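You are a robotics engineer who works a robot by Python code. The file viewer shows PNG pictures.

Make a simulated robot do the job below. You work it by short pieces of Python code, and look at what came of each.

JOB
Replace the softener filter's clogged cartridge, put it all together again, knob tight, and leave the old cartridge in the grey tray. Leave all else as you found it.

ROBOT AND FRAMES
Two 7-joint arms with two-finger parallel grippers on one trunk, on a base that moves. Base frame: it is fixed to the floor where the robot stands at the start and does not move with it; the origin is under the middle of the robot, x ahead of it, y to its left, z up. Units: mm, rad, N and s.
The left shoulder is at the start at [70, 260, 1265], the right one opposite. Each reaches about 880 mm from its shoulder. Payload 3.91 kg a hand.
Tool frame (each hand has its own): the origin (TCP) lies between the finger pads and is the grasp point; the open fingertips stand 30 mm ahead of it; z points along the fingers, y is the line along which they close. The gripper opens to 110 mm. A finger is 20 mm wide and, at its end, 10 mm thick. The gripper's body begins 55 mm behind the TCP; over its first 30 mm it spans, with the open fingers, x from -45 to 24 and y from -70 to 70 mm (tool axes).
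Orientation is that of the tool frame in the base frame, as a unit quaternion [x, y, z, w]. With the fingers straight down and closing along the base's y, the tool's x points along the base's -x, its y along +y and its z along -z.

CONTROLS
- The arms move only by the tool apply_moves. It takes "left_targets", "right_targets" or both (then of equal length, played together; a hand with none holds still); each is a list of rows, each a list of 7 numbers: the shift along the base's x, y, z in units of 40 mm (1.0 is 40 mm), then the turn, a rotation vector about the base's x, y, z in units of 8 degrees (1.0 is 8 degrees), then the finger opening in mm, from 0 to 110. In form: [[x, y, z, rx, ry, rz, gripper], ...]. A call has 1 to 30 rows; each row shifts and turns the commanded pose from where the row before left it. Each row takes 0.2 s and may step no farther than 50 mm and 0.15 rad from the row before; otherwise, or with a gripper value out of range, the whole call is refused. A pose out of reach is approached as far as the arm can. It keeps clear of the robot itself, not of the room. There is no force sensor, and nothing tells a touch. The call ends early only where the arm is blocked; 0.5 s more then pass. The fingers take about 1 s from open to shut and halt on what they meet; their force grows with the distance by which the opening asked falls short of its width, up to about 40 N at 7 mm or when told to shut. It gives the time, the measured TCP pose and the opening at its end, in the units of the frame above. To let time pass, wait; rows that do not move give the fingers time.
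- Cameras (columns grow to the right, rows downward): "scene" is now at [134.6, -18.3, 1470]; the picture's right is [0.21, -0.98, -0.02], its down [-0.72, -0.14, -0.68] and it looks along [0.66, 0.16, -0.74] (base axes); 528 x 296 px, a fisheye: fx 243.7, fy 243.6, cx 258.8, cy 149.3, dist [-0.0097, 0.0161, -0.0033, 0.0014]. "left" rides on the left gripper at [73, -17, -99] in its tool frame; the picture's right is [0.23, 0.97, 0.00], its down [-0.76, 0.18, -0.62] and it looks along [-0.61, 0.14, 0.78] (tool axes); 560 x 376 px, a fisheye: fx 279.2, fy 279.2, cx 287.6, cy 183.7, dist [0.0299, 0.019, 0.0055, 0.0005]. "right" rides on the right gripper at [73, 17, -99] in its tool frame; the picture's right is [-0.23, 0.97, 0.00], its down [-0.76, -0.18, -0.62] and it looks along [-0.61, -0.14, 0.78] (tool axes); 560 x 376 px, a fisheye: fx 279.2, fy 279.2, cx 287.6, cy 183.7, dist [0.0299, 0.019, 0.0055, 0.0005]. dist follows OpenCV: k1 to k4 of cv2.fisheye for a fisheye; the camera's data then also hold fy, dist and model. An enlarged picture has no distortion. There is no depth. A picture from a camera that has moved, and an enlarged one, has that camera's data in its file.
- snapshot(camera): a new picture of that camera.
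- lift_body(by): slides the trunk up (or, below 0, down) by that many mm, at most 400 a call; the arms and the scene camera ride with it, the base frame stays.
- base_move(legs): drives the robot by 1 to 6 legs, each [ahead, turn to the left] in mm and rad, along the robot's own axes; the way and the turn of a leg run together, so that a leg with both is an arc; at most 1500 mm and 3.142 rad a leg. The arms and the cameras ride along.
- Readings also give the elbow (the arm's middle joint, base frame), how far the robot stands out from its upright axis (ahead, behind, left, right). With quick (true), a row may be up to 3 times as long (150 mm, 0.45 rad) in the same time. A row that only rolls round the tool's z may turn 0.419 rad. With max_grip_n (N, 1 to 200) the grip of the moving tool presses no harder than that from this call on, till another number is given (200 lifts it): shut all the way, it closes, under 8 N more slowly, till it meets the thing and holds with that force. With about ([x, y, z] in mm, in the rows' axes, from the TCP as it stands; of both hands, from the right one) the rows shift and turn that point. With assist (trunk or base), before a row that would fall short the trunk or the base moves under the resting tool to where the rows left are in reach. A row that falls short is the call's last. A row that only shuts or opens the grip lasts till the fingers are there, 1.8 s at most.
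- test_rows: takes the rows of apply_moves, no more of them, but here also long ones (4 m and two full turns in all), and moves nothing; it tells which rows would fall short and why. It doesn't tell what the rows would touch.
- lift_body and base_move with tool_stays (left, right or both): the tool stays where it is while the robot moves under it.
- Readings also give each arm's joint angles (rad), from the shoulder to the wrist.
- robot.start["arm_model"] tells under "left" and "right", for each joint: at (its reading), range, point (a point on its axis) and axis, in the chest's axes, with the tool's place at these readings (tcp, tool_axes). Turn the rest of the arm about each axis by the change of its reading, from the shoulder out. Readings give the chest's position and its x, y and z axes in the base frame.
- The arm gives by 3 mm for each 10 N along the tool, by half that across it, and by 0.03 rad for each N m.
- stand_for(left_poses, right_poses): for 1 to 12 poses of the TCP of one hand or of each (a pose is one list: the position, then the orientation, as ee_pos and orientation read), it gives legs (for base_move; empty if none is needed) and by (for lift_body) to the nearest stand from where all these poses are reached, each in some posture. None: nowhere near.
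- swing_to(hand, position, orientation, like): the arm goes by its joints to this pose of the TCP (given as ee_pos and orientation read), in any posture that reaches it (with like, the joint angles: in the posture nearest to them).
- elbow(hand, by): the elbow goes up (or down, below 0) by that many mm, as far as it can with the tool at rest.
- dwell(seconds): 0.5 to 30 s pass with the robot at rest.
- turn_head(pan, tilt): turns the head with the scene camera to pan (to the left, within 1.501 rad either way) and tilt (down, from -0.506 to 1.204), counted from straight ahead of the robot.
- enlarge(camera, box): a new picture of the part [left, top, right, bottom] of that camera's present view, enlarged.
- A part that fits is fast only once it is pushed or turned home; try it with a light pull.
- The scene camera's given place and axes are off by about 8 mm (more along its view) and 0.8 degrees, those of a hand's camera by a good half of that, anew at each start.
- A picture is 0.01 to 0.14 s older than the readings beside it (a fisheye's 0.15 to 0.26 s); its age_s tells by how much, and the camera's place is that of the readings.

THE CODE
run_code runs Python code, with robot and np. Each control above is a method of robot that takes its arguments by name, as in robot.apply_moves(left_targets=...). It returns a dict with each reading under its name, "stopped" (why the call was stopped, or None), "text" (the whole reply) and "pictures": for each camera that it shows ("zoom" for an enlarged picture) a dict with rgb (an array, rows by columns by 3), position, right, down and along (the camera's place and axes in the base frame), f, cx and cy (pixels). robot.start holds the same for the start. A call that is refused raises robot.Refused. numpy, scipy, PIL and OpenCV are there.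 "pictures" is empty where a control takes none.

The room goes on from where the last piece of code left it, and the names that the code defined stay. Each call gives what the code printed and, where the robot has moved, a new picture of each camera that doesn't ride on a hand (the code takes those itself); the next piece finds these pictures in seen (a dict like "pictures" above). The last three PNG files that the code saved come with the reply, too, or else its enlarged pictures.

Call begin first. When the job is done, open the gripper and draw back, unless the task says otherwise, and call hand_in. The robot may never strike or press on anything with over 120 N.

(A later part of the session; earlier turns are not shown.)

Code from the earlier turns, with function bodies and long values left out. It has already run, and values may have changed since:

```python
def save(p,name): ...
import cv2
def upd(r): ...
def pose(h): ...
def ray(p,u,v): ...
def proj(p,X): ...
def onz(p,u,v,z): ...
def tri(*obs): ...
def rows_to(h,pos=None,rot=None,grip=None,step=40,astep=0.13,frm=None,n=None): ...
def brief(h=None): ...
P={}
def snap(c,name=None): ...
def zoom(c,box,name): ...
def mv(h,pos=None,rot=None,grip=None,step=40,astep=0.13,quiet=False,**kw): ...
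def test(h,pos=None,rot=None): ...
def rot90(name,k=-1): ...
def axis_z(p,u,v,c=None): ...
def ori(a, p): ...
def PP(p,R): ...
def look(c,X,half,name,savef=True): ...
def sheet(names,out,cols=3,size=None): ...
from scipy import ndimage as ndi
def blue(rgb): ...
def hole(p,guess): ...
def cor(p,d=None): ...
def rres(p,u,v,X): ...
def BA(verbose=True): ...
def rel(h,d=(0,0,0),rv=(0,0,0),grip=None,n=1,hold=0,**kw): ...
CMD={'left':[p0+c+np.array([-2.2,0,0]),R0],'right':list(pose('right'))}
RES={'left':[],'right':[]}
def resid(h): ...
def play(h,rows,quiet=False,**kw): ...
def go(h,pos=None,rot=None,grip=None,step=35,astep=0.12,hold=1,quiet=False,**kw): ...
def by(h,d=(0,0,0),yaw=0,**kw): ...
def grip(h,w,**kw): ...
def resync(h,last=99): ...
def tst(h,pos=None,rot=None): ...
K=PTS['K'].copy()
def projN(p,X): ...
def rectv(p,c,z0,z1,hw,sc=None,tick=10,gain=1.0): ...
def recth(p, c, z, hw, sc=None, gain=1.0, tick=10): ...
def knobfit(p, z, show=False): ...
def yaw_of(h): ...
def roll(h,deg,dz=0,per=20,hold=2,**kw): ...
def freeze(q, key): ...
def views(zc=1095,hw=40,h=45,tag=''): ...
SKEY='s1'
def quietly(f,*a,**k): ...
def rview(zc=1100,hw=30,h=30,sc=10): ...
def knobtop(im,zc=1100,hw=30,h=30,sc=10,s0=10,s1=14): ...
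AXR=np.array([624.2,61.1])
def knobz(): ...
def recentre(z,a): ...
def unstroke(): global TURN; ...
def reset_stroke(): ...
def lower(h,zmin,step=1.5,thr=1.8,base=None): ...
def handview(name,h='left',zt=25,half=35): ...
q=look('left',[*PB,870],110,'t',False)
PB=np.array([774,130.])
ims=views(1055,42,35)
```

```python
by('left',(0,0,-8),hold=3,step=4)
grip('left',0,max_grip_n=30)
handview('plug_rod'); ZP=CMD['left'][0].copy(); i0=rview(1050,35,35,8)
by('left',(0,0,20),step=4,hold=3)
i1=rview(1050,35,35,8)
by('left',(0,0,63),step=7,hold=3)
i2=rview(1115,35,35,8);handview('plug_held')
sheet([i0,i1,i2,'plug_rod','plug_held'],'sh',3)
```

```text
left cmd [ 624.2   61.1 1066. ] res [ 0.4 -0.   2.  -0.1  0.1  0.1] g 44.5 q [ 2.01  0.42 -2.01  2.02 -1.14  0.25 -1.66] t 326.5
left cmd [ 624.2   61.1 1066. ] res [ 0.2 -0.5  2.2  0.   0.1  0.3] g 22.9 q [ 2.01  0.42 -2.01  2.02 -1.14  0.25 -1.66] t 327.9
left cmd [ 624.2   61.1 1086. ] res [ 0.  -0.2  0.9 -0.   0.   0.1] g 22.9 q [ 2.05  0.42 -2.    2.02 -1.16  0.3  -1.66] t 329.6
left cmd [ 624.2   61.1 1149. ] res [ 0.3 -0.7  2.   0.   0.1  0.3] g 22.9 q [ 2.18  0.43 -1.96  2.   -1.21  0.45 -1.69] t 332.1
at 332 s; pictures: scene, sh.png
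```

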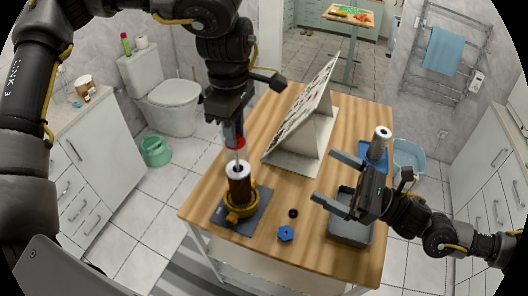

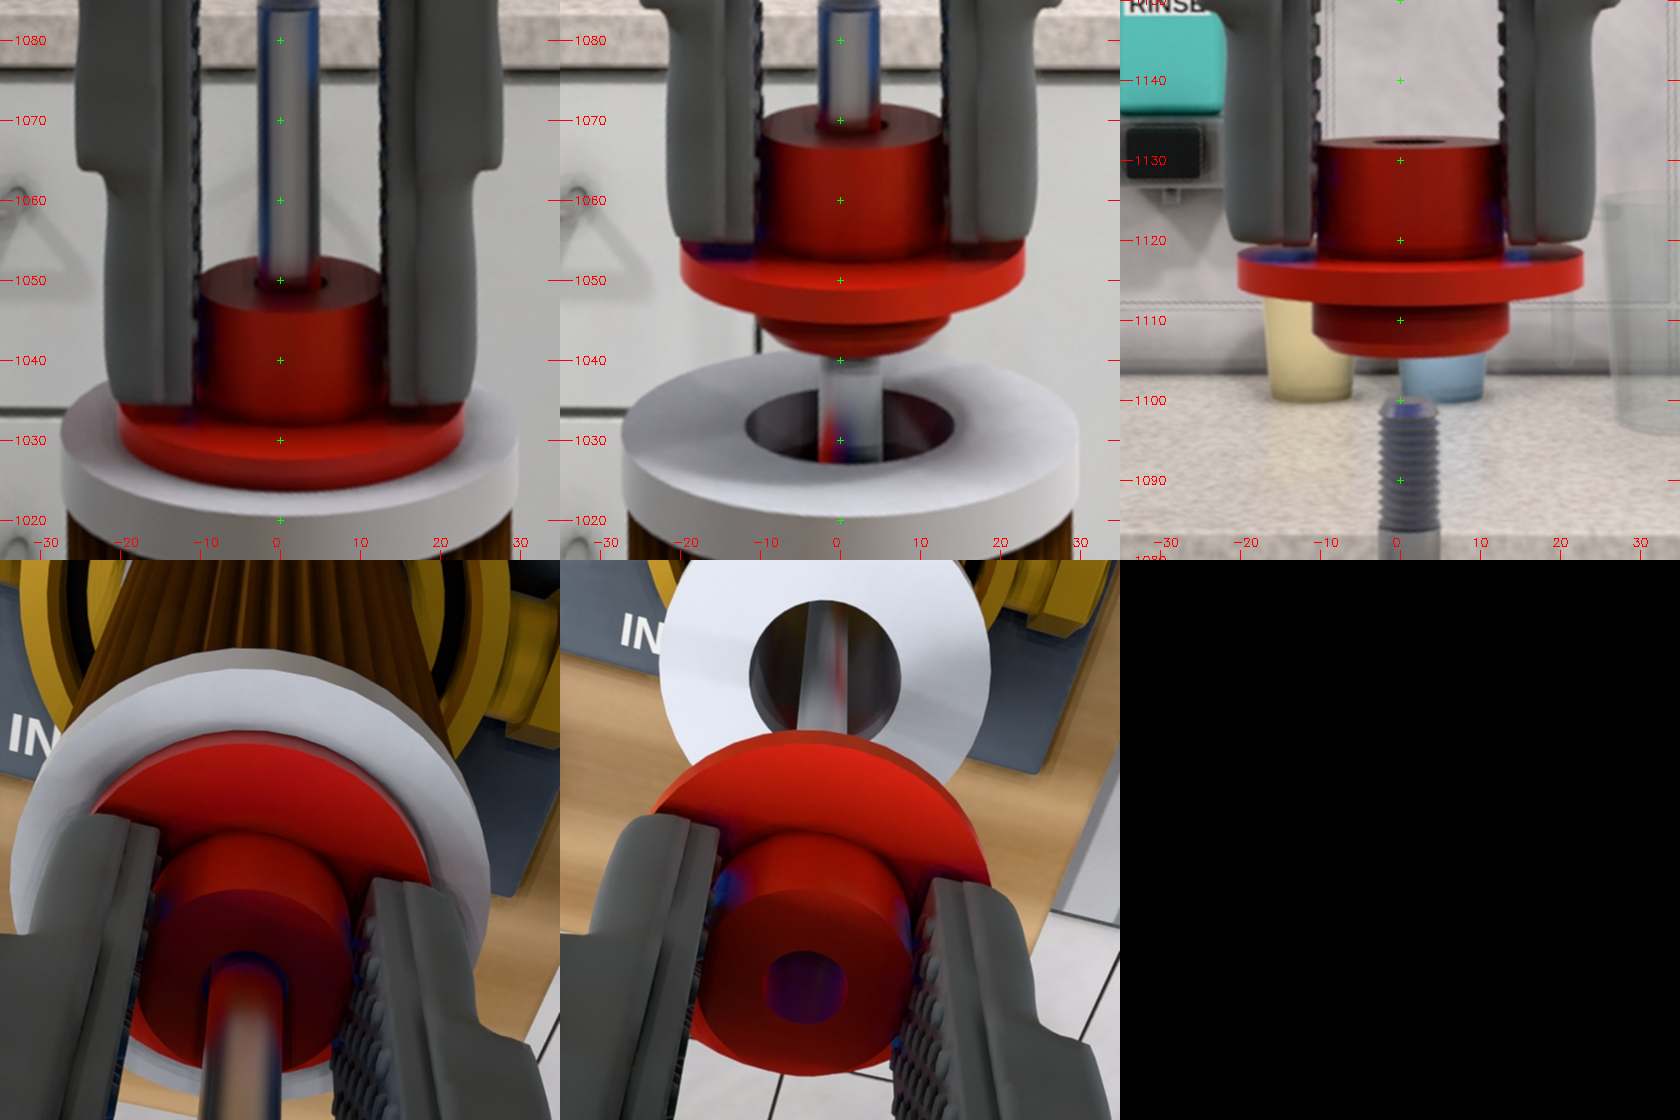

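```python
go('left',[*AXR,1175],quiet=True)
go('left',[610,230,1175],ori(-90,75))
LOBS=([610,255,1070],ori(-85,8))
tst('left',*LOBS)
go('left',*LOBS,hold=3)
lo=snap('left','lo')
for a_,pt in((75,25),(60,25)):
    print(a_,pt,robot.stand_for(right_poses=[PP([624,61,z],ori(a_,pt)) for z in(1000,1100,1220)])['text'].replace('\n',' '))
print(robot.stand_for(right_poses=[PP([905,-320,z],ori(10,25)) for z in(960,1100)])['text'].replace('\n',' '))
```

```text
left cmd [ 610.  230. 1175.] res [ 2.4 -2.   1.3 -0.   0.4 -0.1] g 22.9 q [ 2.29  0.97 -2.06  1.98 -1.27  0.57 -2.09] t 335.4
every row is in reach
left cmd [ 610.  255. 1070.] res [-1.9 -1.2  2.5  0.3 -0.1 -0.5] g 22.9 q [ 1.42  1.35 -1.95  1.7   0.05  1.1  -2.04] t 338.8
75 25 legs: [] by: 0.0
60 25 legs: [] by: 0.0
legs: [] by: -100.0
at 339 s; pictures: scene, lo.png
```

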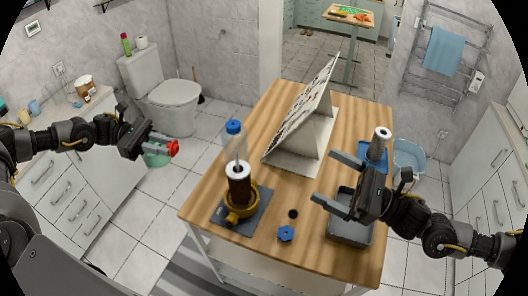

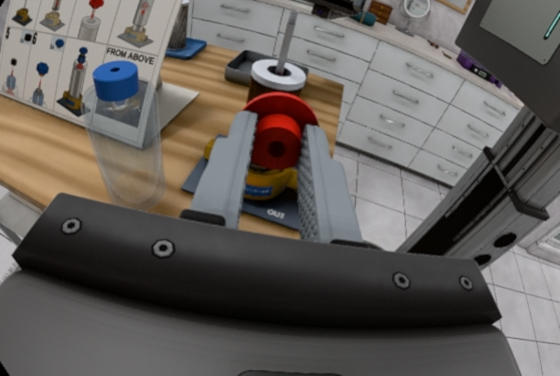

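```python
LOBS=([660,275,1060],ori(-55,0))
go('left',*LOBS,hold=3)
RG=ori(70,25);zd=RG.as_matrix()[:,2]
CG=np.array([624.0,61.0,1001])
RES['right']=[]
go('right',CG-zd*150,RG,hold=2,grip=95)
for d in(130,110,90,75): go('right',CG-zd*d,RG,hold=2,step=12)
resync('right')
r=robot.test_rows(right_targets=[list(zd*75/40)+[0,0,0,95]]+[[0,0,1.1,0,0,0,95]]*5);print(r['text'])
lo=snap('left','lo');ro=snap('right','ro')
```

```text
left cmd [ 660.  275. 1060.] res [ 0.7  0.6  1.5  0.4 -0.3 -0.3] g 22.9 q [ 1.22  1.36 -1.98  1.77  0.61  0.6  -1.81] t 340.4
right cmd [ 577.504  -66.748 1064.393] res [-1.3 -1.7  0.6  0.1 -0.3 -0.2] g 95.1 q [ 1.43  0.52 -1.8   2.28 -0.21 -0.6  -1.63] t 342.3
right cmd [ 583.703  -49.715 1055.94 ] res [ 0.7 -0.7 -1.5  0.1 -0.3 -0.2] g 95.1 q [ 1.4   0.47 -1.79  2.22 -0.21 -0.6  -1.65] t 343.4
right cmd [ 589.903  -32.682 1047.488] res [ 2.1 -0.1  0.1  0.1 -0.3 -0.2] g 95.1 q [ 1.41  0.42 -1.81  2.17 -0.19 -0.59 -1.64] t 344.8
right cmd [ 596.102  -15.649 1039.036] res [ 0.9 -0.2  0.3  0.1 -0.3 -0.2] g 95.1 q [ 1.39  0.37 -1.8   2.11 -0.19 -0.59 -1.65] t 345.9
right cmd [ 600.752   -2.874 1032.696] res [ 1.5 -1.4 -0.3  0.1 -0.3 -0.2] g 95.1 q [ 1.37  0.34 -1.8   2.07 -0.18 -0.58 -1.66] t 346.9
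resync right [ 0.79 -0.81 -0.17  0.12 -0.29 -0.19] [1.16 0.64 0.74 0.02 0.02 0.03] 5
every row is in reach
at 347 s; pictures: scene, lo.png, ro.png
```

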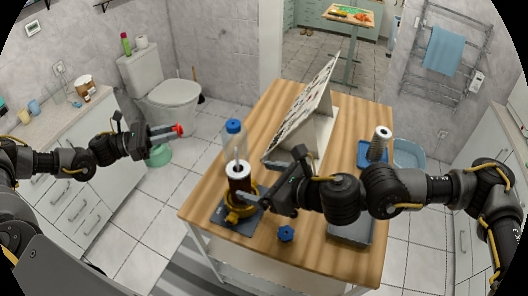

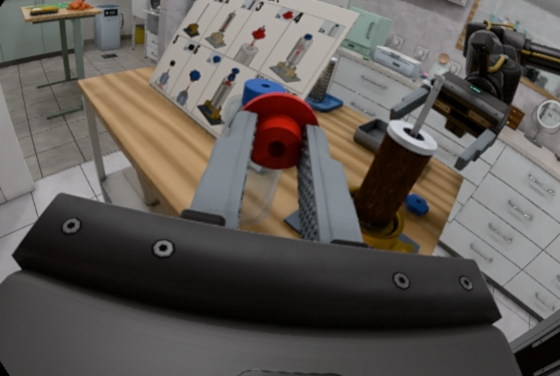

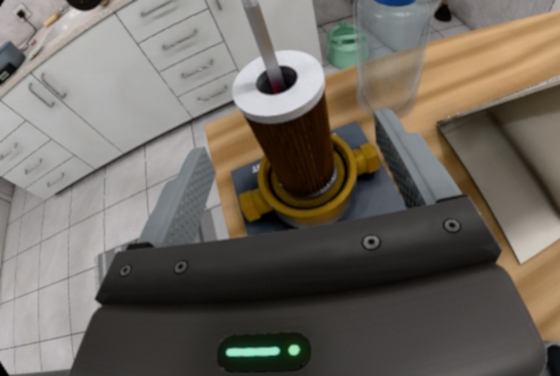

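```python
go('right',CG-zd*35,RG,hold=1,step=12)
go('right',CG,RG,hold=4,step=10)
LKEY='L1'
def lview(zc=1000,hw=60,h=50,sc=6,c=None,gain=1.0):
    c=K if c is None else c
    q=freeze(look('left',[c[0],c[1],zc],max(hw,h)*1.2,'t',False),LKEY); return rectv(q,c,zc-h,zc+h,hw,sc,gain=gain)
def sview(zc=1000,hw=60,h=50,sc=6,c=None,gain=1.0):
    c=K if c is None else c
    q=freeze(look('scene',[c[0],c[1],zc],max(hw,h)*1.2,'t2',False),SKEY); return rectv(q,c,zc-h,zc+h,hw,sc,gain=gain)
def rhand(name,box=(150,0,430,280)):
    q=robot.enlarge(camera='right',box=list(box))['pictures']['zoom'];q['cam']='right';q['poses']={a:pose(a) for a in('left','right')};P[name]=q;return q
rhand('c_pre')
sheet([lview(1005,70,55,5),sview(1005,70,55,5),'c_pre'],'sh',2)
```

```text
right cmd [ 613.151   31.192 1015.792] res [-0.1 -1.7 -0.3 -0.4  0.   0.1] g 95.1 q [ 1.34  0.25 -1.79  1.95 -0.18 -0.55 -1.68] t 349.1
right cmd [ 624.   61. 1001.] res [-1.3  0.6 -1.6 -0.4  0.   0.1] g 95.1 q [ 1.31  0.17 -1.8   1.83 -0.16 -0.52 -1.7 ] t 350.8
left rectv sc 5 centre px 350 right dir [-1.    -0.026] elev 22.9
scene rectv sc 5 centre px 350 right dir [ 0.419 -0.908] elev 51.4
at 351 s; pictures: scene, sh.png
```

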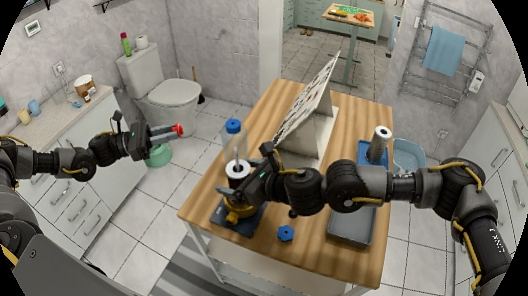

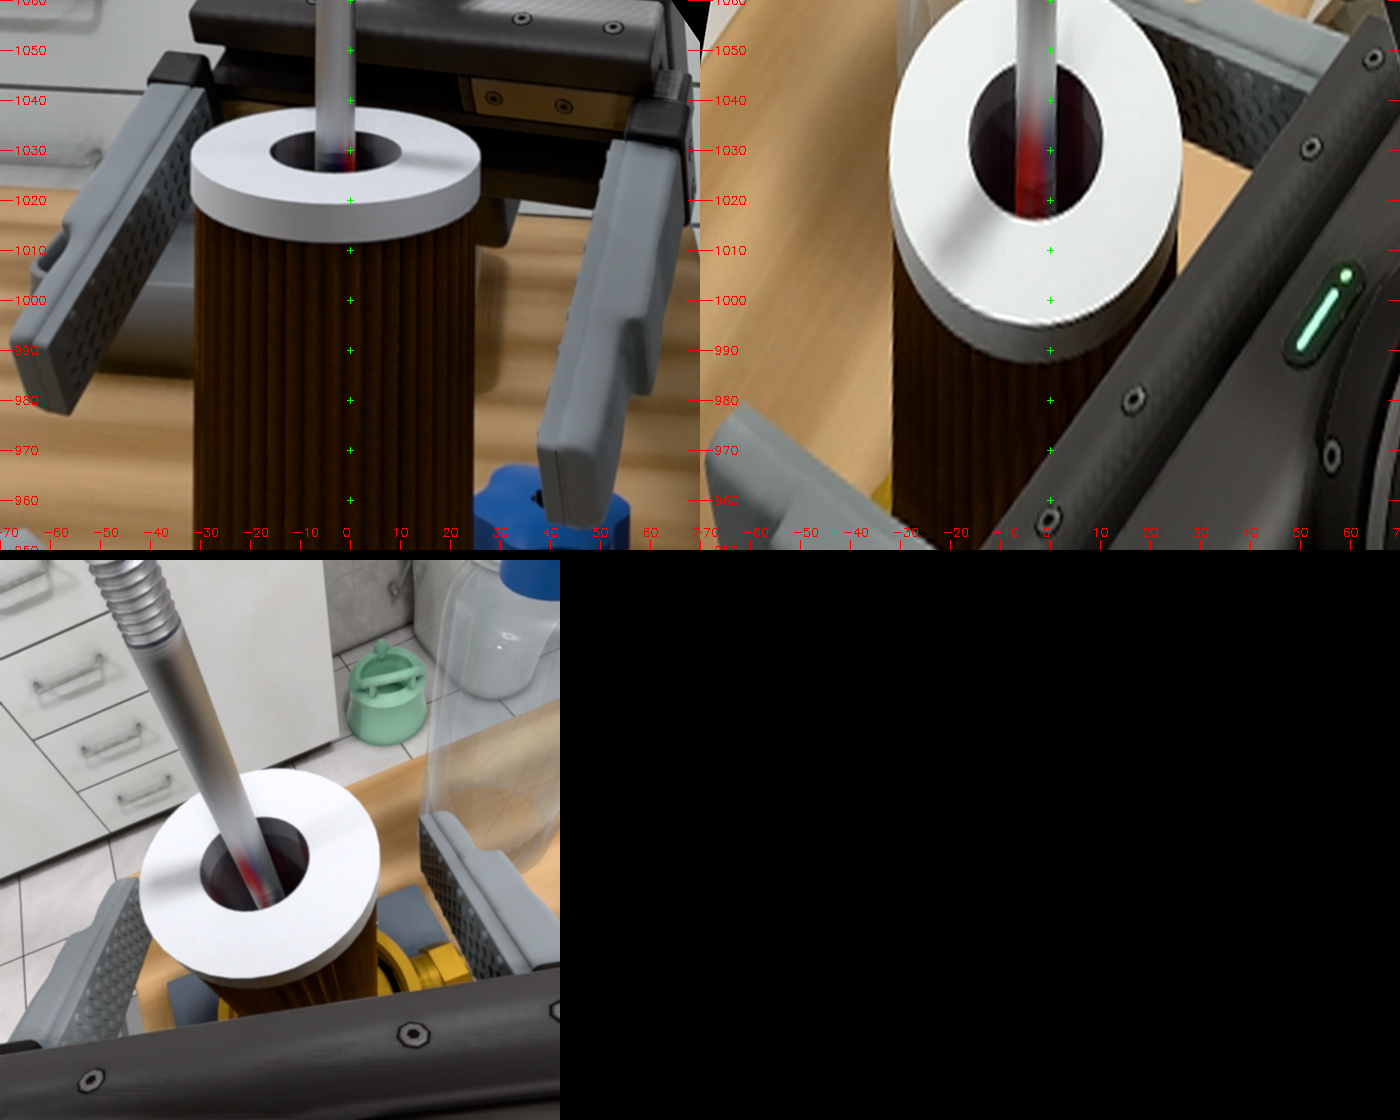

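```python
grip('right',0,max_grip_n=30)
rhand('c_held0'); ZC=[CMD['right'][0].copy(),CMD['right'][1]]
i0=lview(1030,50,40,6);j0=sview(1030,50,40,6)
by('right',(0,0,8),step=2,hold=2)
by('right',(0,0,22),step=5,hold=3)
rhand('c_held1')
sheet([i0,j0,'c_held0',lview(930,55,45,5.4),sview(930,55,45,5.4),'c_held1'],'sh',3)
```

```text
right cmd [ 624.   61. 1001.] res [-1.2  0.3 -2.  -0.4 -0.2 -0.1] g 55.9 q [ 1.31  0.17 -1.8   1.83 -0.16 -0.52 -1.7 ] t 352.8
left rectv sc 6 centre px 300 right dir [-1.    -0.026] elev 18.7
scene rectv sc 6 centre px 300 right dir [ 0.419 -0.908] elev 49.9
right cmd [ 624.   61. 1009.] res [-2.  -0.9 -1.  -0.4 -0.1  0.1] g 55.9 q [ 1.32  0.17 -1.79  1.84 -0.18 -0.53 -1.68] t 354.1
right cmd [ 624.   61. 1031.] res [ 0.6  0.5  0.2 -0.4 -0.2 -0.1] g 55.9 q [ 1.37  0.17 -1.77  1.87 -0.23 -0.54 -1.62] t 355.8
left rectv sc 5.4 centre px 297.0 right dir [-1.    -0.026] elev 34.1
scene rectv sc 5.4 centre px 297.0 right dir [ 0.419 -0.908] elev 55.5
at 356 s; pictures: scene, sh.png
```

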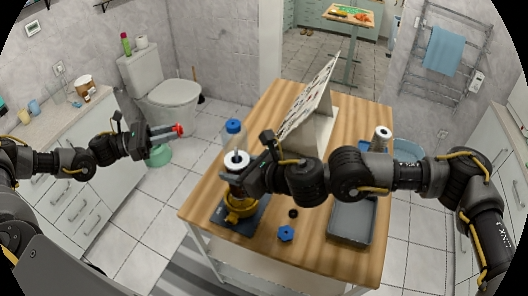

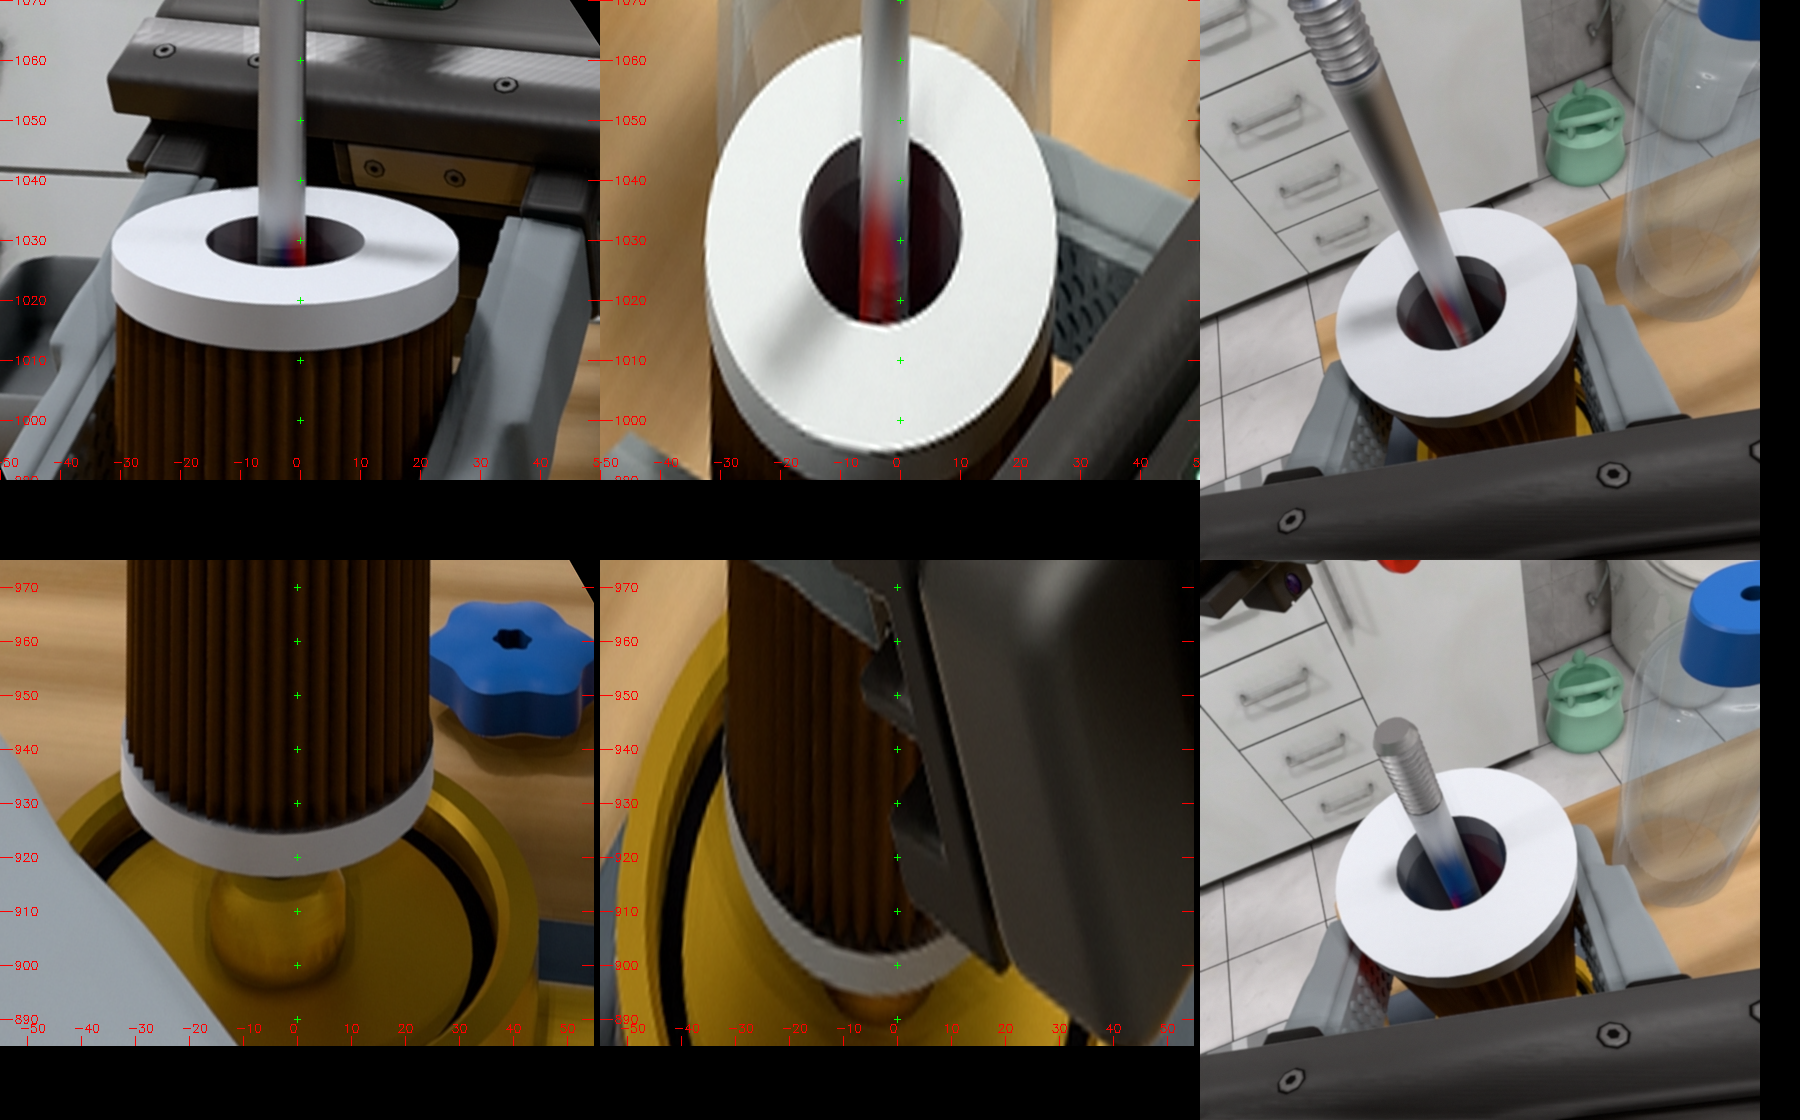

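```python
go('right',[624,61,1120],step=12,hold=2)
rhand('c_held2')
go('right',[624,61,1218],step=12,hold=4)
rhand('c_held3')
sheet([lview(1120,45,45,6),sview(1120,45,45,6),'c_held2'],'sh',3)
print(robot.test_rows(right_targets=[list(map(float,x)) for x in rows_to('right',[645,-245,1150],RG,frm=CMD['right'],n=12)+[[0,0,-1.2,0,0,0,0]]*4])['text'])
```

```text
right cmd [ 624.   61. 1120.] res [-1.6  0.9 -0.7 -0.4 -0.1  0.1] g 55.9 q [ 1.56  0.16 -1.68  1.94 -0.41 -0.52 -1.36] t 357.9
right cmd [ 624.   61. 1218.] res [-0.2 -0.6  0.3 -0.3 -0.2 -0.1] g 55.9 q [ 1.8   0.15 -1.58  1.94 -0.57 -0.39 -1.1 ] t 361.4
left rectv sc 6 centre px 270 right dir [-1.    -0.026] elev 1.9
scene rectv sc 6 centre px 270 right dir [ 0.419 -0.908] elev 43.4
every row is in reach
at 361 s; pictures: scene, sh.png
```

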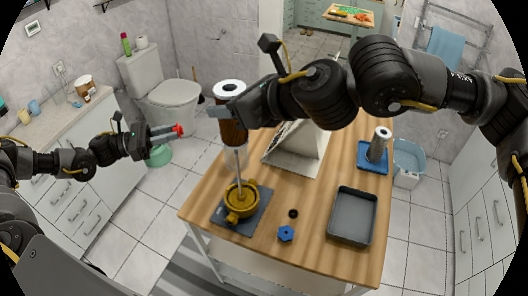

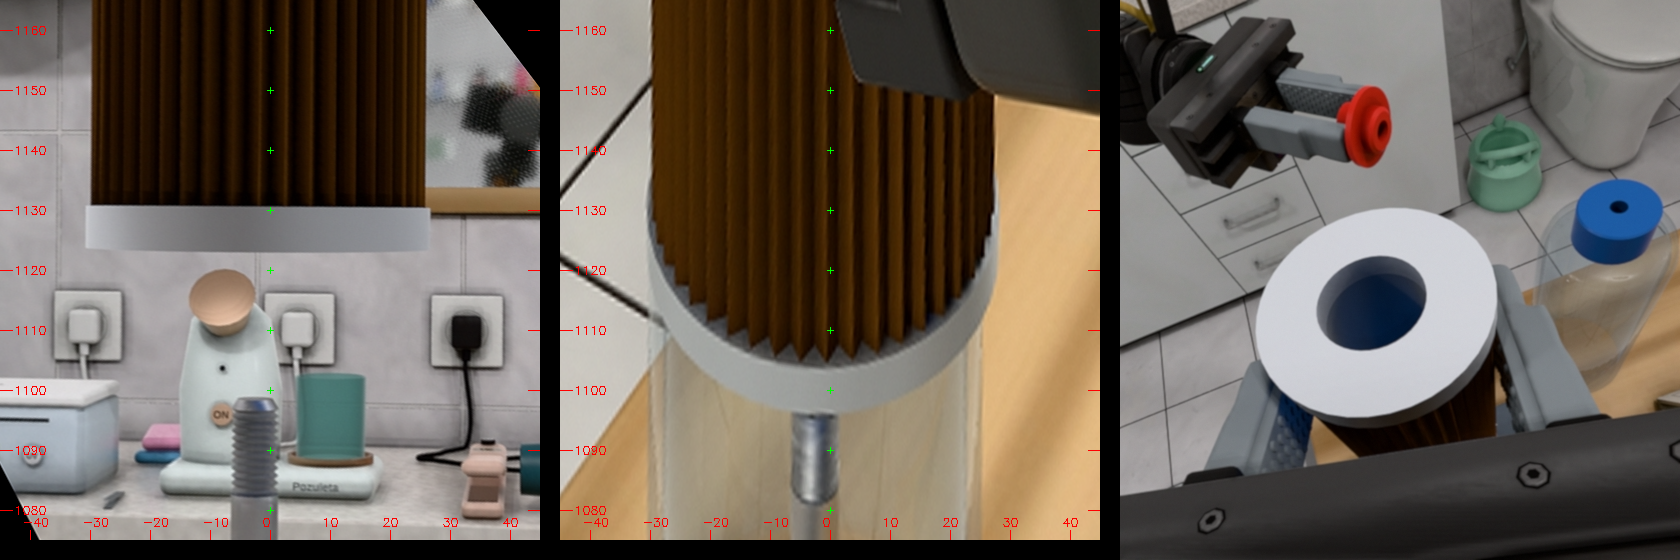

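```python
PT=np.array([660,-254.])
go('right',[600,-60,1218],step=25,quiet=True)
go('right',[*PT,1150],step=25)
go('right',[*PT,1020],step=20,hold=1)
go('right',[*PT,985],step=12,hold=3)
s_=look('scene',[*PT,900],130,'t2');ro=snap('right','ro')
```

```text
right cmd [ 660. -254. 1150.] res [ 0.3 -1.1  1.4 -0.4 -0.2  0. ] g 55.9 q [ 1.63  1.01 -1.61  2.15 -0.46  0.09 -1.6 ] t 366.2
right cmd [ 660. -254. 1020.] res [-1.6 -0.5  0.7 -0.3 -0.2 -0.1] g 55.9 q [ 1.35  0.98 -1.74  2.05 -0.24  0.04 -1.91] t 368.1
right cmd [ 660. -254.  985.] res [-1.2  1.3 -1.7 -0.4 -0.2  0.1] g 55.9 q [ 1.27  0.96 -1.75  1.99 -0.19  0.05 -1.98] t 369.3
at 369 s; pictures: scene, t2.png, ro.png
```

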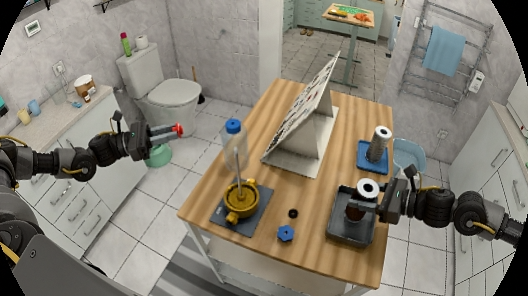

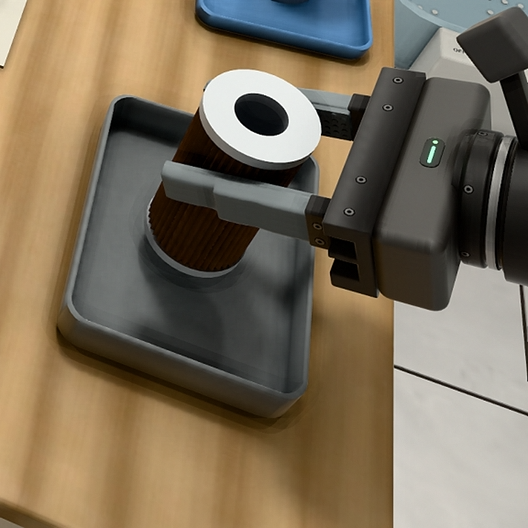

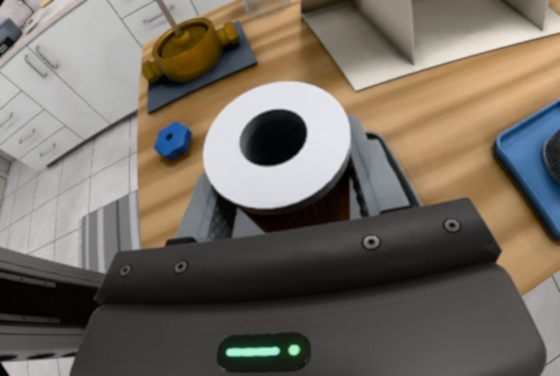

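```python
go('right',[*PT,974],step=6,hold=3)
go('right',[*PT,968],step=6,hold=3)
lg=lower('right',948,step=1.2,thr=1.5)
rhand('c_tray');s_=look('scene',[*PT,900],100,'t2',False)
sheet(['c_tray','t2'],'sh',2)
```

```text
right cmd [ 660. -254.  974.] res [ 1.2  0.6 -1.6 -0.5 -0.1 -0. ] g 55.9 q [ 1.25  0.95 -1.75  1.97 -0.17  0.06 -2.  ] t 370.4
right cmd [ 660. -254.  968.] res [-1.5  1.8 -1.  -0.4 -0.2  0.1] g 55.9 q [ 1.23  0.95 -1.76  1.96 -0.16  0.05 -2.02] t 371.3
966.8:1.6 965.6:0.8 964.4:1.0 963.2:0.8 962.0:1.3 960.8:1.1 959.6:0.6 958.4:2.3 957.2:2.9 | reading z 958.7
at 378 s; pictures: scene, sh.png
```

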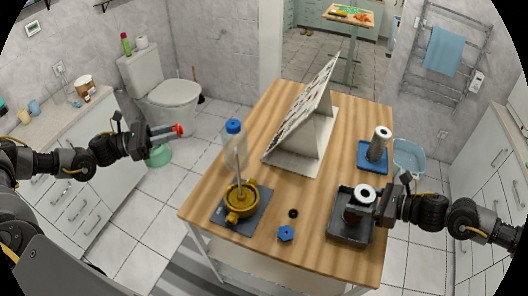

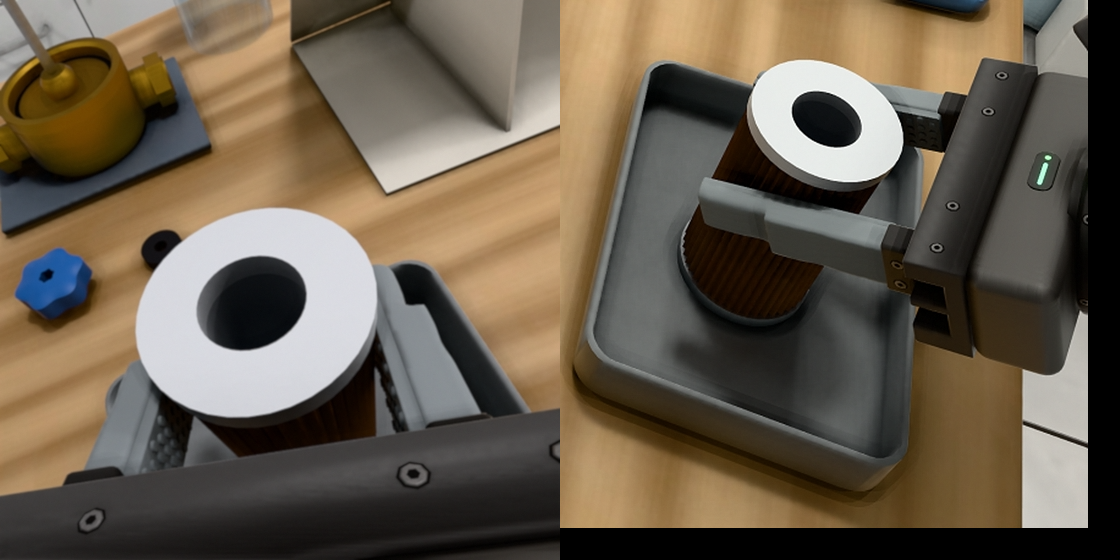

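```python
by('right',(0,0,0.8),hold=2)
grip('right',100)
rhand('c_rel')
by('right',-zd*40,step=12,hold=1,quiet=True)
by('right',-zd*30+[0,0,70],step=20)
NC=np.array([905,-320,990.])
n0=look('scene',NC-[0,0,60],110,'n0',False)
RN=ori(20,25);zn=RN.as_matrix()[:,2]
tst('right',[720,-385,1100],RN)
go('right',[720,-385,1100],RN,hold=3)
n1=look('right',NC-[0,0,55],95,'n1',False)
sheet(['c_rel','n0','n1'],'sh',3)
```

```text
right cmd [ 660. -254.  958.] res [ 2.2 -1.1  0.7 -0.3 -0.2  0.1] g 55.9 q [ 1.22  0.94 -1.76  1.94 -0.15  0.07 -2.03] t 378.7
right cmd [ 660. -254.  958.] res [ 1.6 -0.5 -1.9 -0.2  0.1  0.3] g 99.9 q [ 1.22  0.94 -1.76  1.93 -0.15  0.08 -2.03] t 380.3
right cmd [ 638.302 -313.616 1057.583] res [-1.2 -1.6 -0.8 -0.3  0.1  0.2] g 99.9 q [ 1.4   1.17 -1.68  2.12 -0.32  0.17 -1.89] t 383.3
every row is in reach
right cmd [ 720. -385. 1100.] res [ 1.  -0.7  0.2 -0.1 -0.3  0.1] g 99.9 q [ 1.46  1.14 -1.62  2.25 -0.38 -0.73 -1.37] t 385.6
at 386 s; pictures: scene, sh.png
```

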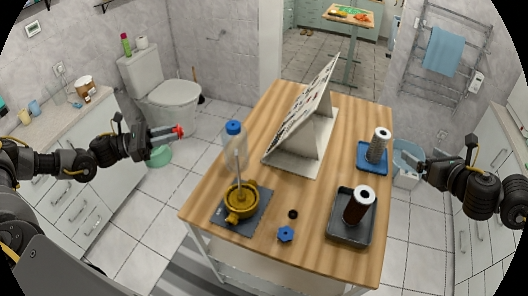

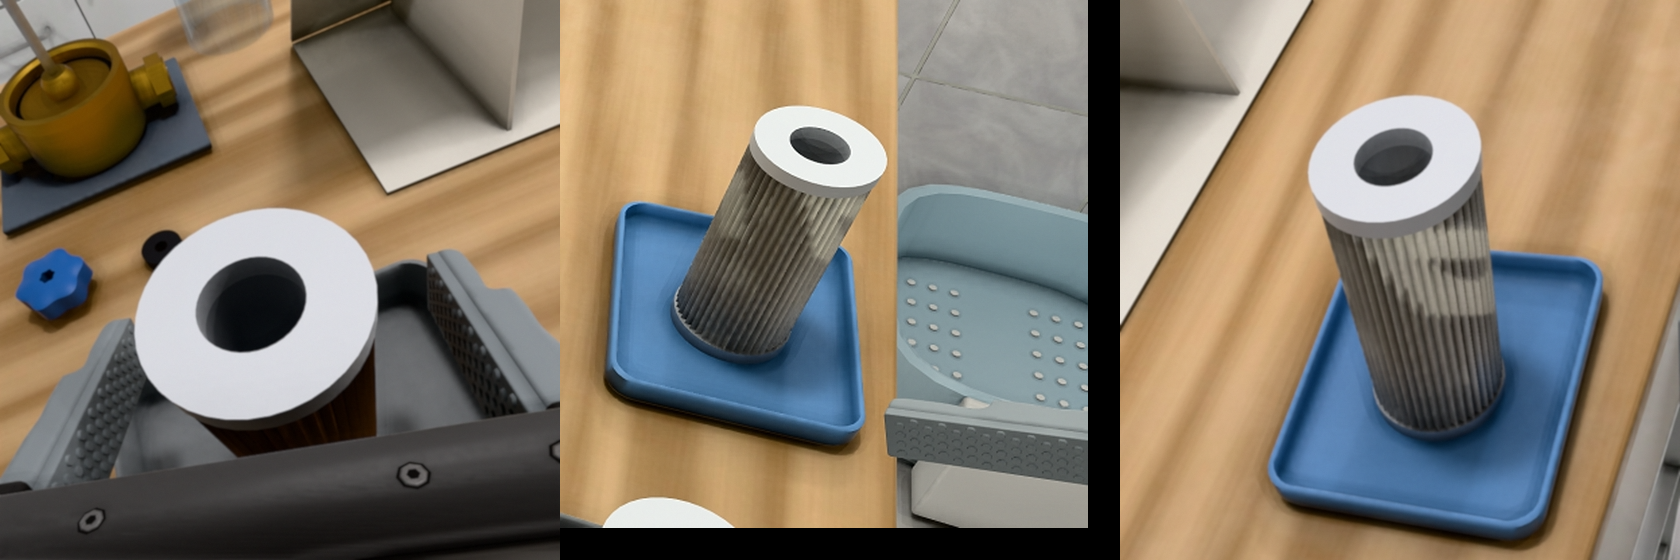

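```python
print(tri((cor(n0),261,146),(cor(n1),273,157)))
print(onz(cor(n0),261,146,990),onz(cor(n1),273,157,990))
NC=onz(cor(n1),273,157,990)
NG=NC+[0,0,-30]
tst('right',NG,RN)
```

```text
(array([ 922.724, -323.537,  986.911]), [0.4, 0.4])
[ 917.99  -321.986  990.   ] [ 919.879 -324.639  990.   ]
every row is in reach
at 386 s; pictures: scene
```

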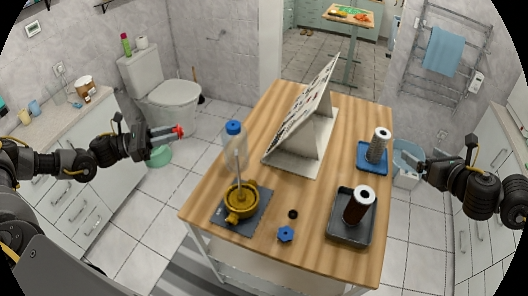

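```python
NC=np.array([921,-324,989.]);NG=NC+[0,0,-30]
go('right',NG-zn*120,RN,step=20,hold=1)
go('right',NG-zn*70,RN,step=15,hold=3)
n2=look('right',NC,45,'n2',False);ro=snap('right','ro')
sheet([recth(n2,NC,989,35,7),'n2'],'sh',2)
```

```text
right cmd [ 818.802 -361.197 1009.714] res [-0.4  2.  -0.2 -0.2  0.  -0. ] g 99.9 q [ 1.3   0.9  -1.69  1.83 -0.1  -0.6  -1.6 ] t 387.7
right cmd [ 861.384 -345.698  988.583] res [ 1.1  1.7 -2.1 -0.1  0.   0. ] g 99.9 q [ 1.27  0.78 -1.68  1.63 -0.08 -0.52 -1.61] t 389.4
right recth sc 7 centre px 245
at 389 s; pictures: scene, ro.png, sh.png
```

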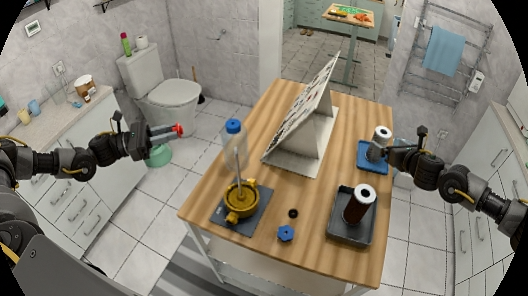

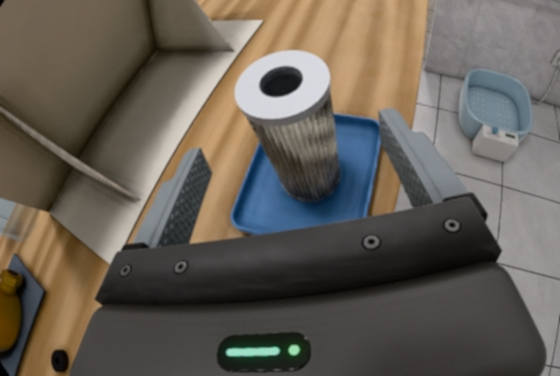

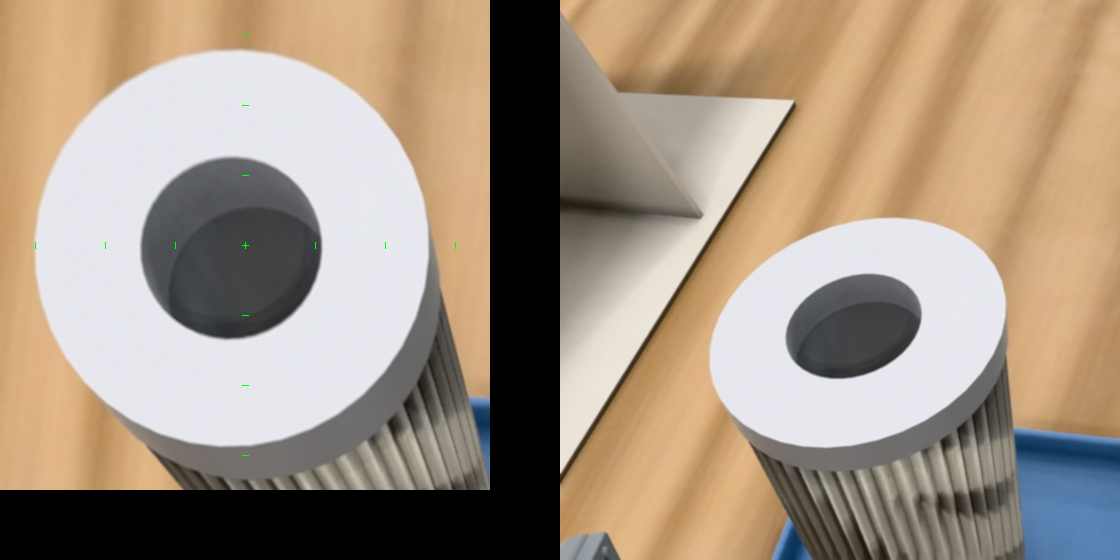

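```python
NG=np.array([920.5,-324,960.])
go('right',NG,RN,step=10,hold=4)
rhand('n_pre')
def capfit(p):
    # fit the dark bore of a cartridge cap: centre and radius in the tool frame, via the white ring
    g=cv2.cvtColor(p['rgb'],cv2.COLOR_RGB2HSV); m=(g[...,2]>195)&(g[...,1]<30); m=ndi.binary_opening(m,iterations=3)
    lab,n=ndi.label(m); l=lab[370,230]; f=ndi.binary_fill_holes(lab==l); h=f&(lab!=l)
    y,x=np.nonzero(h); y2,x2=np.nonzero(f); return np.round([x.mean(),y.mean(),np.sqrt(len(x)/np.pi),x2.mean(),y2.mean(),np.sqrt(len(x2)/np.pi)],1)
print(capfit(P['c_tray']),capfit(P['n_pre']))
sheet(['c_tray','n_pre'],'sh',2)
```

```text
right cmd [ 920.5 -324.   960. ] res [-0.7  1.   0.2  0.  -0.   0.1] g 99.9 q [ 1.26  0.61 -1.7   1.32 -0.05 -0.39 -1.61] t 392.2
[251.1 302.8  51.3 255.9 311.8 111.1] [262.1 307.8  50.9 266.8 316.7 110.1]
at 392 s; pictures: scene, sh.png
```

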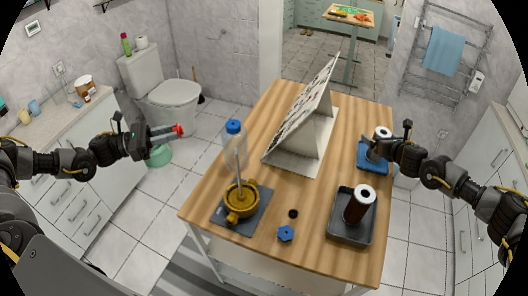

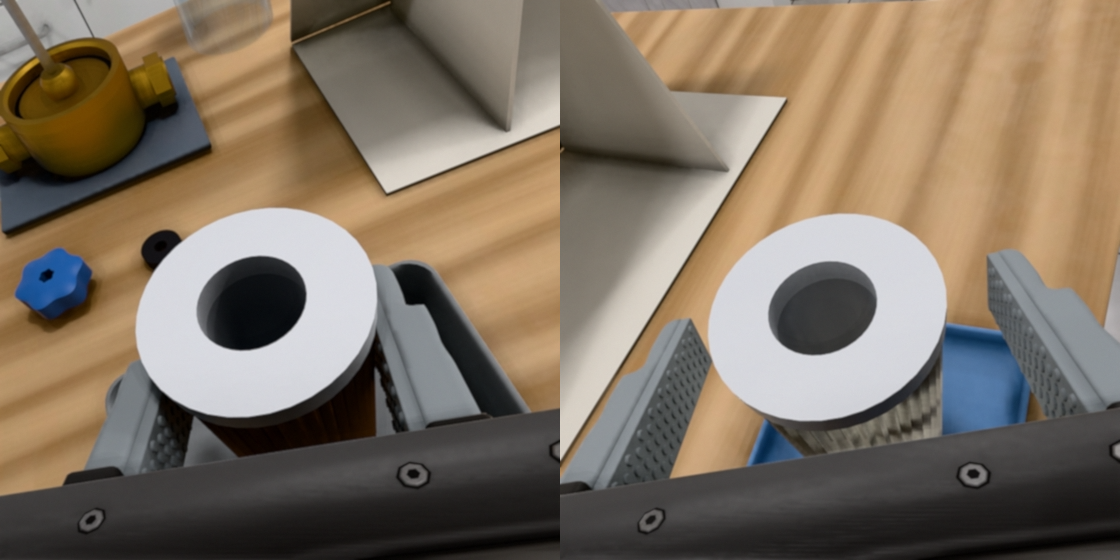

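```python
M=RN.as_matrix();hd=np.array([np.cos(np.radians(20)),np.sin(np.radians(20)),0])
by('right',M[:,1]*2.3-hd*1.0+[0,0,-0.5],hold=4)
rhand('n_pre');print(capfit(P['n_pre']))
grip('right',0,max_grip_n=30)
rhand('n_held0');print(capfit(P['n_held0']))
by('right',(0,0,30),step=7,hold=2)
by('right',(0,0,70)-hd*40,step=15,hold=3)
rhand('n_held1');print(capfit(P['n_held1']))
s_=look('scene',NC-[0,0,30],150,'t2',False)
sheet(['n_held1','t2'],'sh',2)
```

```text
right cmd [ 920.347 -326.503  959.5  ] res [-2.2 -0.5 -0.   0.  -0.   0.1] g 99.9 q [ 1.26  0.62 -1.7   1.32 -0.05 -0.38 -1.61] t 393.3
[245.2 301.8  50.2 249.6 310.4 108.5]
right cmd [ 920.347 -326.503  959.5  ] res [-2.1 -0.7  0.5 -0.1  0.1  0.2] g 57.0 q [ 1.26  0.62 -1.7   1.32 -0.06 -0.38 -1.61] t 395.3
[252.3 302.5  50.1 256.9 311.3 109. ]
right cmd [ 920.347 -326.503  989.5  ] res [ 0.1 -0.4 -1.8 -0.  -0.   0.2] g 57.0 q [ 1.31  0.64 -1.68  1.37 -0.12 -0.4  -1.58] t 396.8
right cmd [ 882.759 -340.184 1059.5  ] res [ 1.2 -2.7 -3.7 -0.  -0.1  0.2] g 57.0 q [ 1.41  0.77 -1.62  1.63 -0.28 -0.5  -1.49] t 398.7
[252.3 302.5  50.2 244.  313.3 115.6]
at 399 s; pictures: scene, sh.png
```

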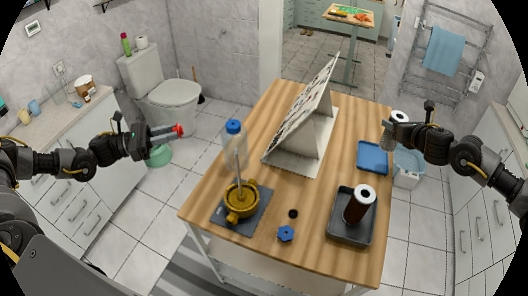

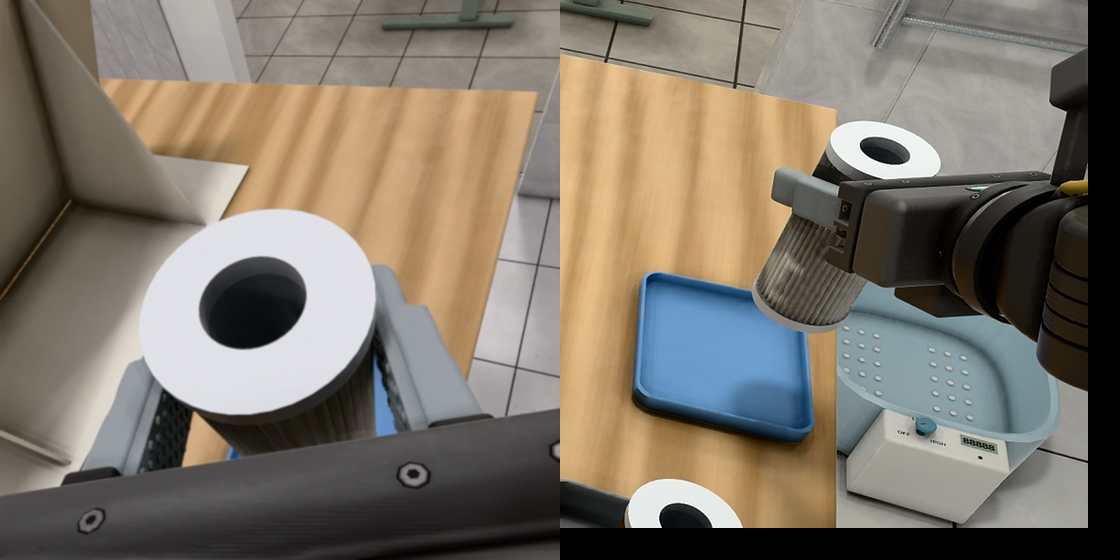

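```python
go('right',[790,-330,1180],ori(30,25),step=25,quiet=True)
go('right',[640,-210,1218],RG,step=25)
RES['right']=[]
go('right',[600,-60,1218],step=25)
go('right',[615,30,1218],step=20,hold=2)
go('right',[624,61,1218],step=10,hold=3)
go('right',[624,61,1206],step=6,hold=4)
rhand('t3');print(capfit(P['t3']))
sheet([lview(1140,45,55,5),sview(1130,45,55,5)],'sh',3)
```

```text
right cmd [ 640. -210. 1218.] res [-2.4 -0.1  1.1 -0.2 -0.   0.3] g 57.0 q [ 1.74  0.92 -1.5   2.23 -0.57  0.02 -1.36] t 403.9
right cmd [ 600.  -60. 1218.] res [-1.9  1.4 -3.1 -0.3  0.   0.2] g 57.0 q [ 1.77  0.48 -1.53  2.26 -0.6  -0.37 -1.11] t 406.2
right cmd [ 615.   30. 1218.] res [-1.3 -2.3 -0.6 -0.3  0.1  0.2] g 57.0 q [ 1.77  0.23 -1.54  2.04 -0.61 -0.4  -1.09] t 407.8
right cmd [ 624.   61. 1218.] res [-1.9  1.4 -0.  -0.3  0.1  0.2] g 57.0 q [ 1.77  0.14 -1.54  1.94 -0.6  -0.4  -1.11] t 409.5
right cmd [ 624.   61. 1206.] res [-1.4  1.7 -1.7 -0.3  0.1  0.2] g 57.0 q [ 1.74  0.14 -1.55  1.95 -0.59 -0.42 -1.14] t 410.9
[252.3 302.5  50.2 256.9 311.1 109. ]
left rectv sc 5 centre px 225 right dir [-1.    -0.026] elev -2.0
scene rectv sc 5 centre px 225 right dir [ 0.419 -0.908] elev 42.6
at 411 s; pictures: scene, sh.png
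```

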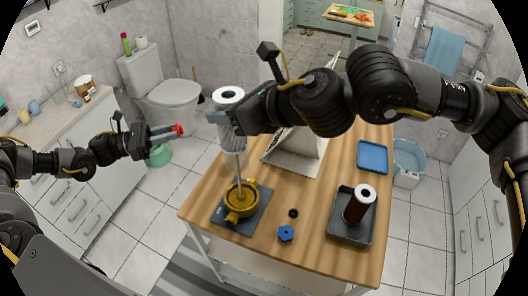

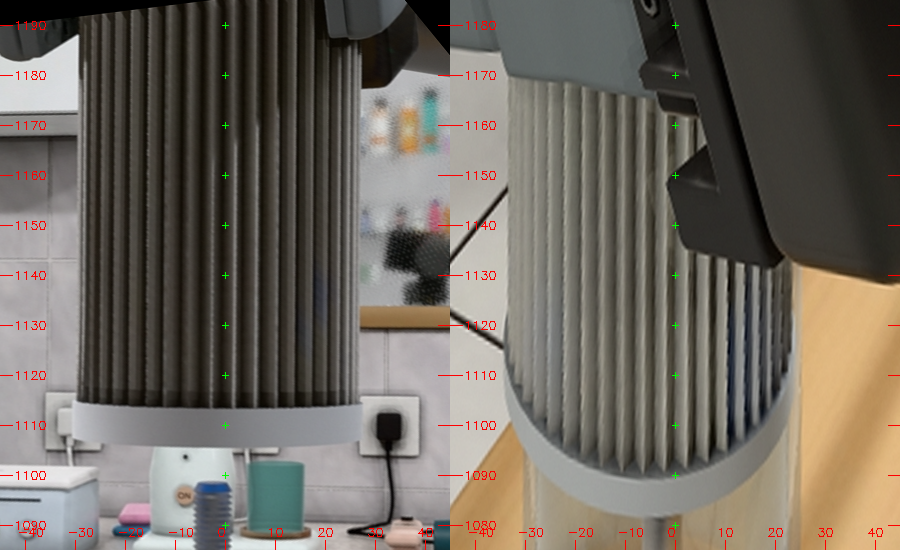

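```python
by('right',(1.1,-2.2,0),hold=2)
by('right',(0,0,-30),step=6,hold=1)
by('right',(0,0,-110),step=10,hold=1)
by('right',(0,0,-38),step=6,hold=4)
rhand('t3')
sheet([lview(935,45,45,6),sview(935,45,45,6),'t3',lview(1060,45,45,6),sview(1060,45,45,6)],'sh',3)
```

```text
right cmd [ 625.1   58.8 1206. ] res [-1.7 -0.1 -1.  -0.4  0.1  0.3] g 57.0 q [ 1.74  0.15 -1.55  1.95 -0.59 -0.41 -1.14] t 411.6
right cmd [ 625.1   58.8 1176. ] res [-1.2  0.9 -0.8 -0.2  0.1  0.5] g 57.0 q [ 1.67  0.16 -1.6   1.96 -0.53 -0.46 -1.22] t 413.2
right cmd [ 625.1   58.8 1066. ] res [-1.6  0.7 -1.4 -0.2  0.   0.3] g 57.0 q [ 1.42  0.17 -1.7   1.91 -0.33 -0.54 -1.53] t 416.6
right cmd [ 625.1   58.8 1028. ] res [-0.  -0.3 -1.1 -0.2  0.1  0.5] g 57.0 q [ 1.33  0.18 -1.73  1.87 -0.26 -0.53 -1.65] t 418.9
left rectv sc 6 centre px 270 right dir [-1.    -0.026] elev 33.4
scene rectv sc 6 centre px 270 right dir [ 0.419 -0.908] elev 55.3
left rectv sc 6 centre px 270 right dir [-1.    -0.026] elev 13.3
scene rectv sc 6 centre px 270 right dir [ 0.419 -0.908] elev 47.9
at 419 s; pictures: scene, sh.png
```

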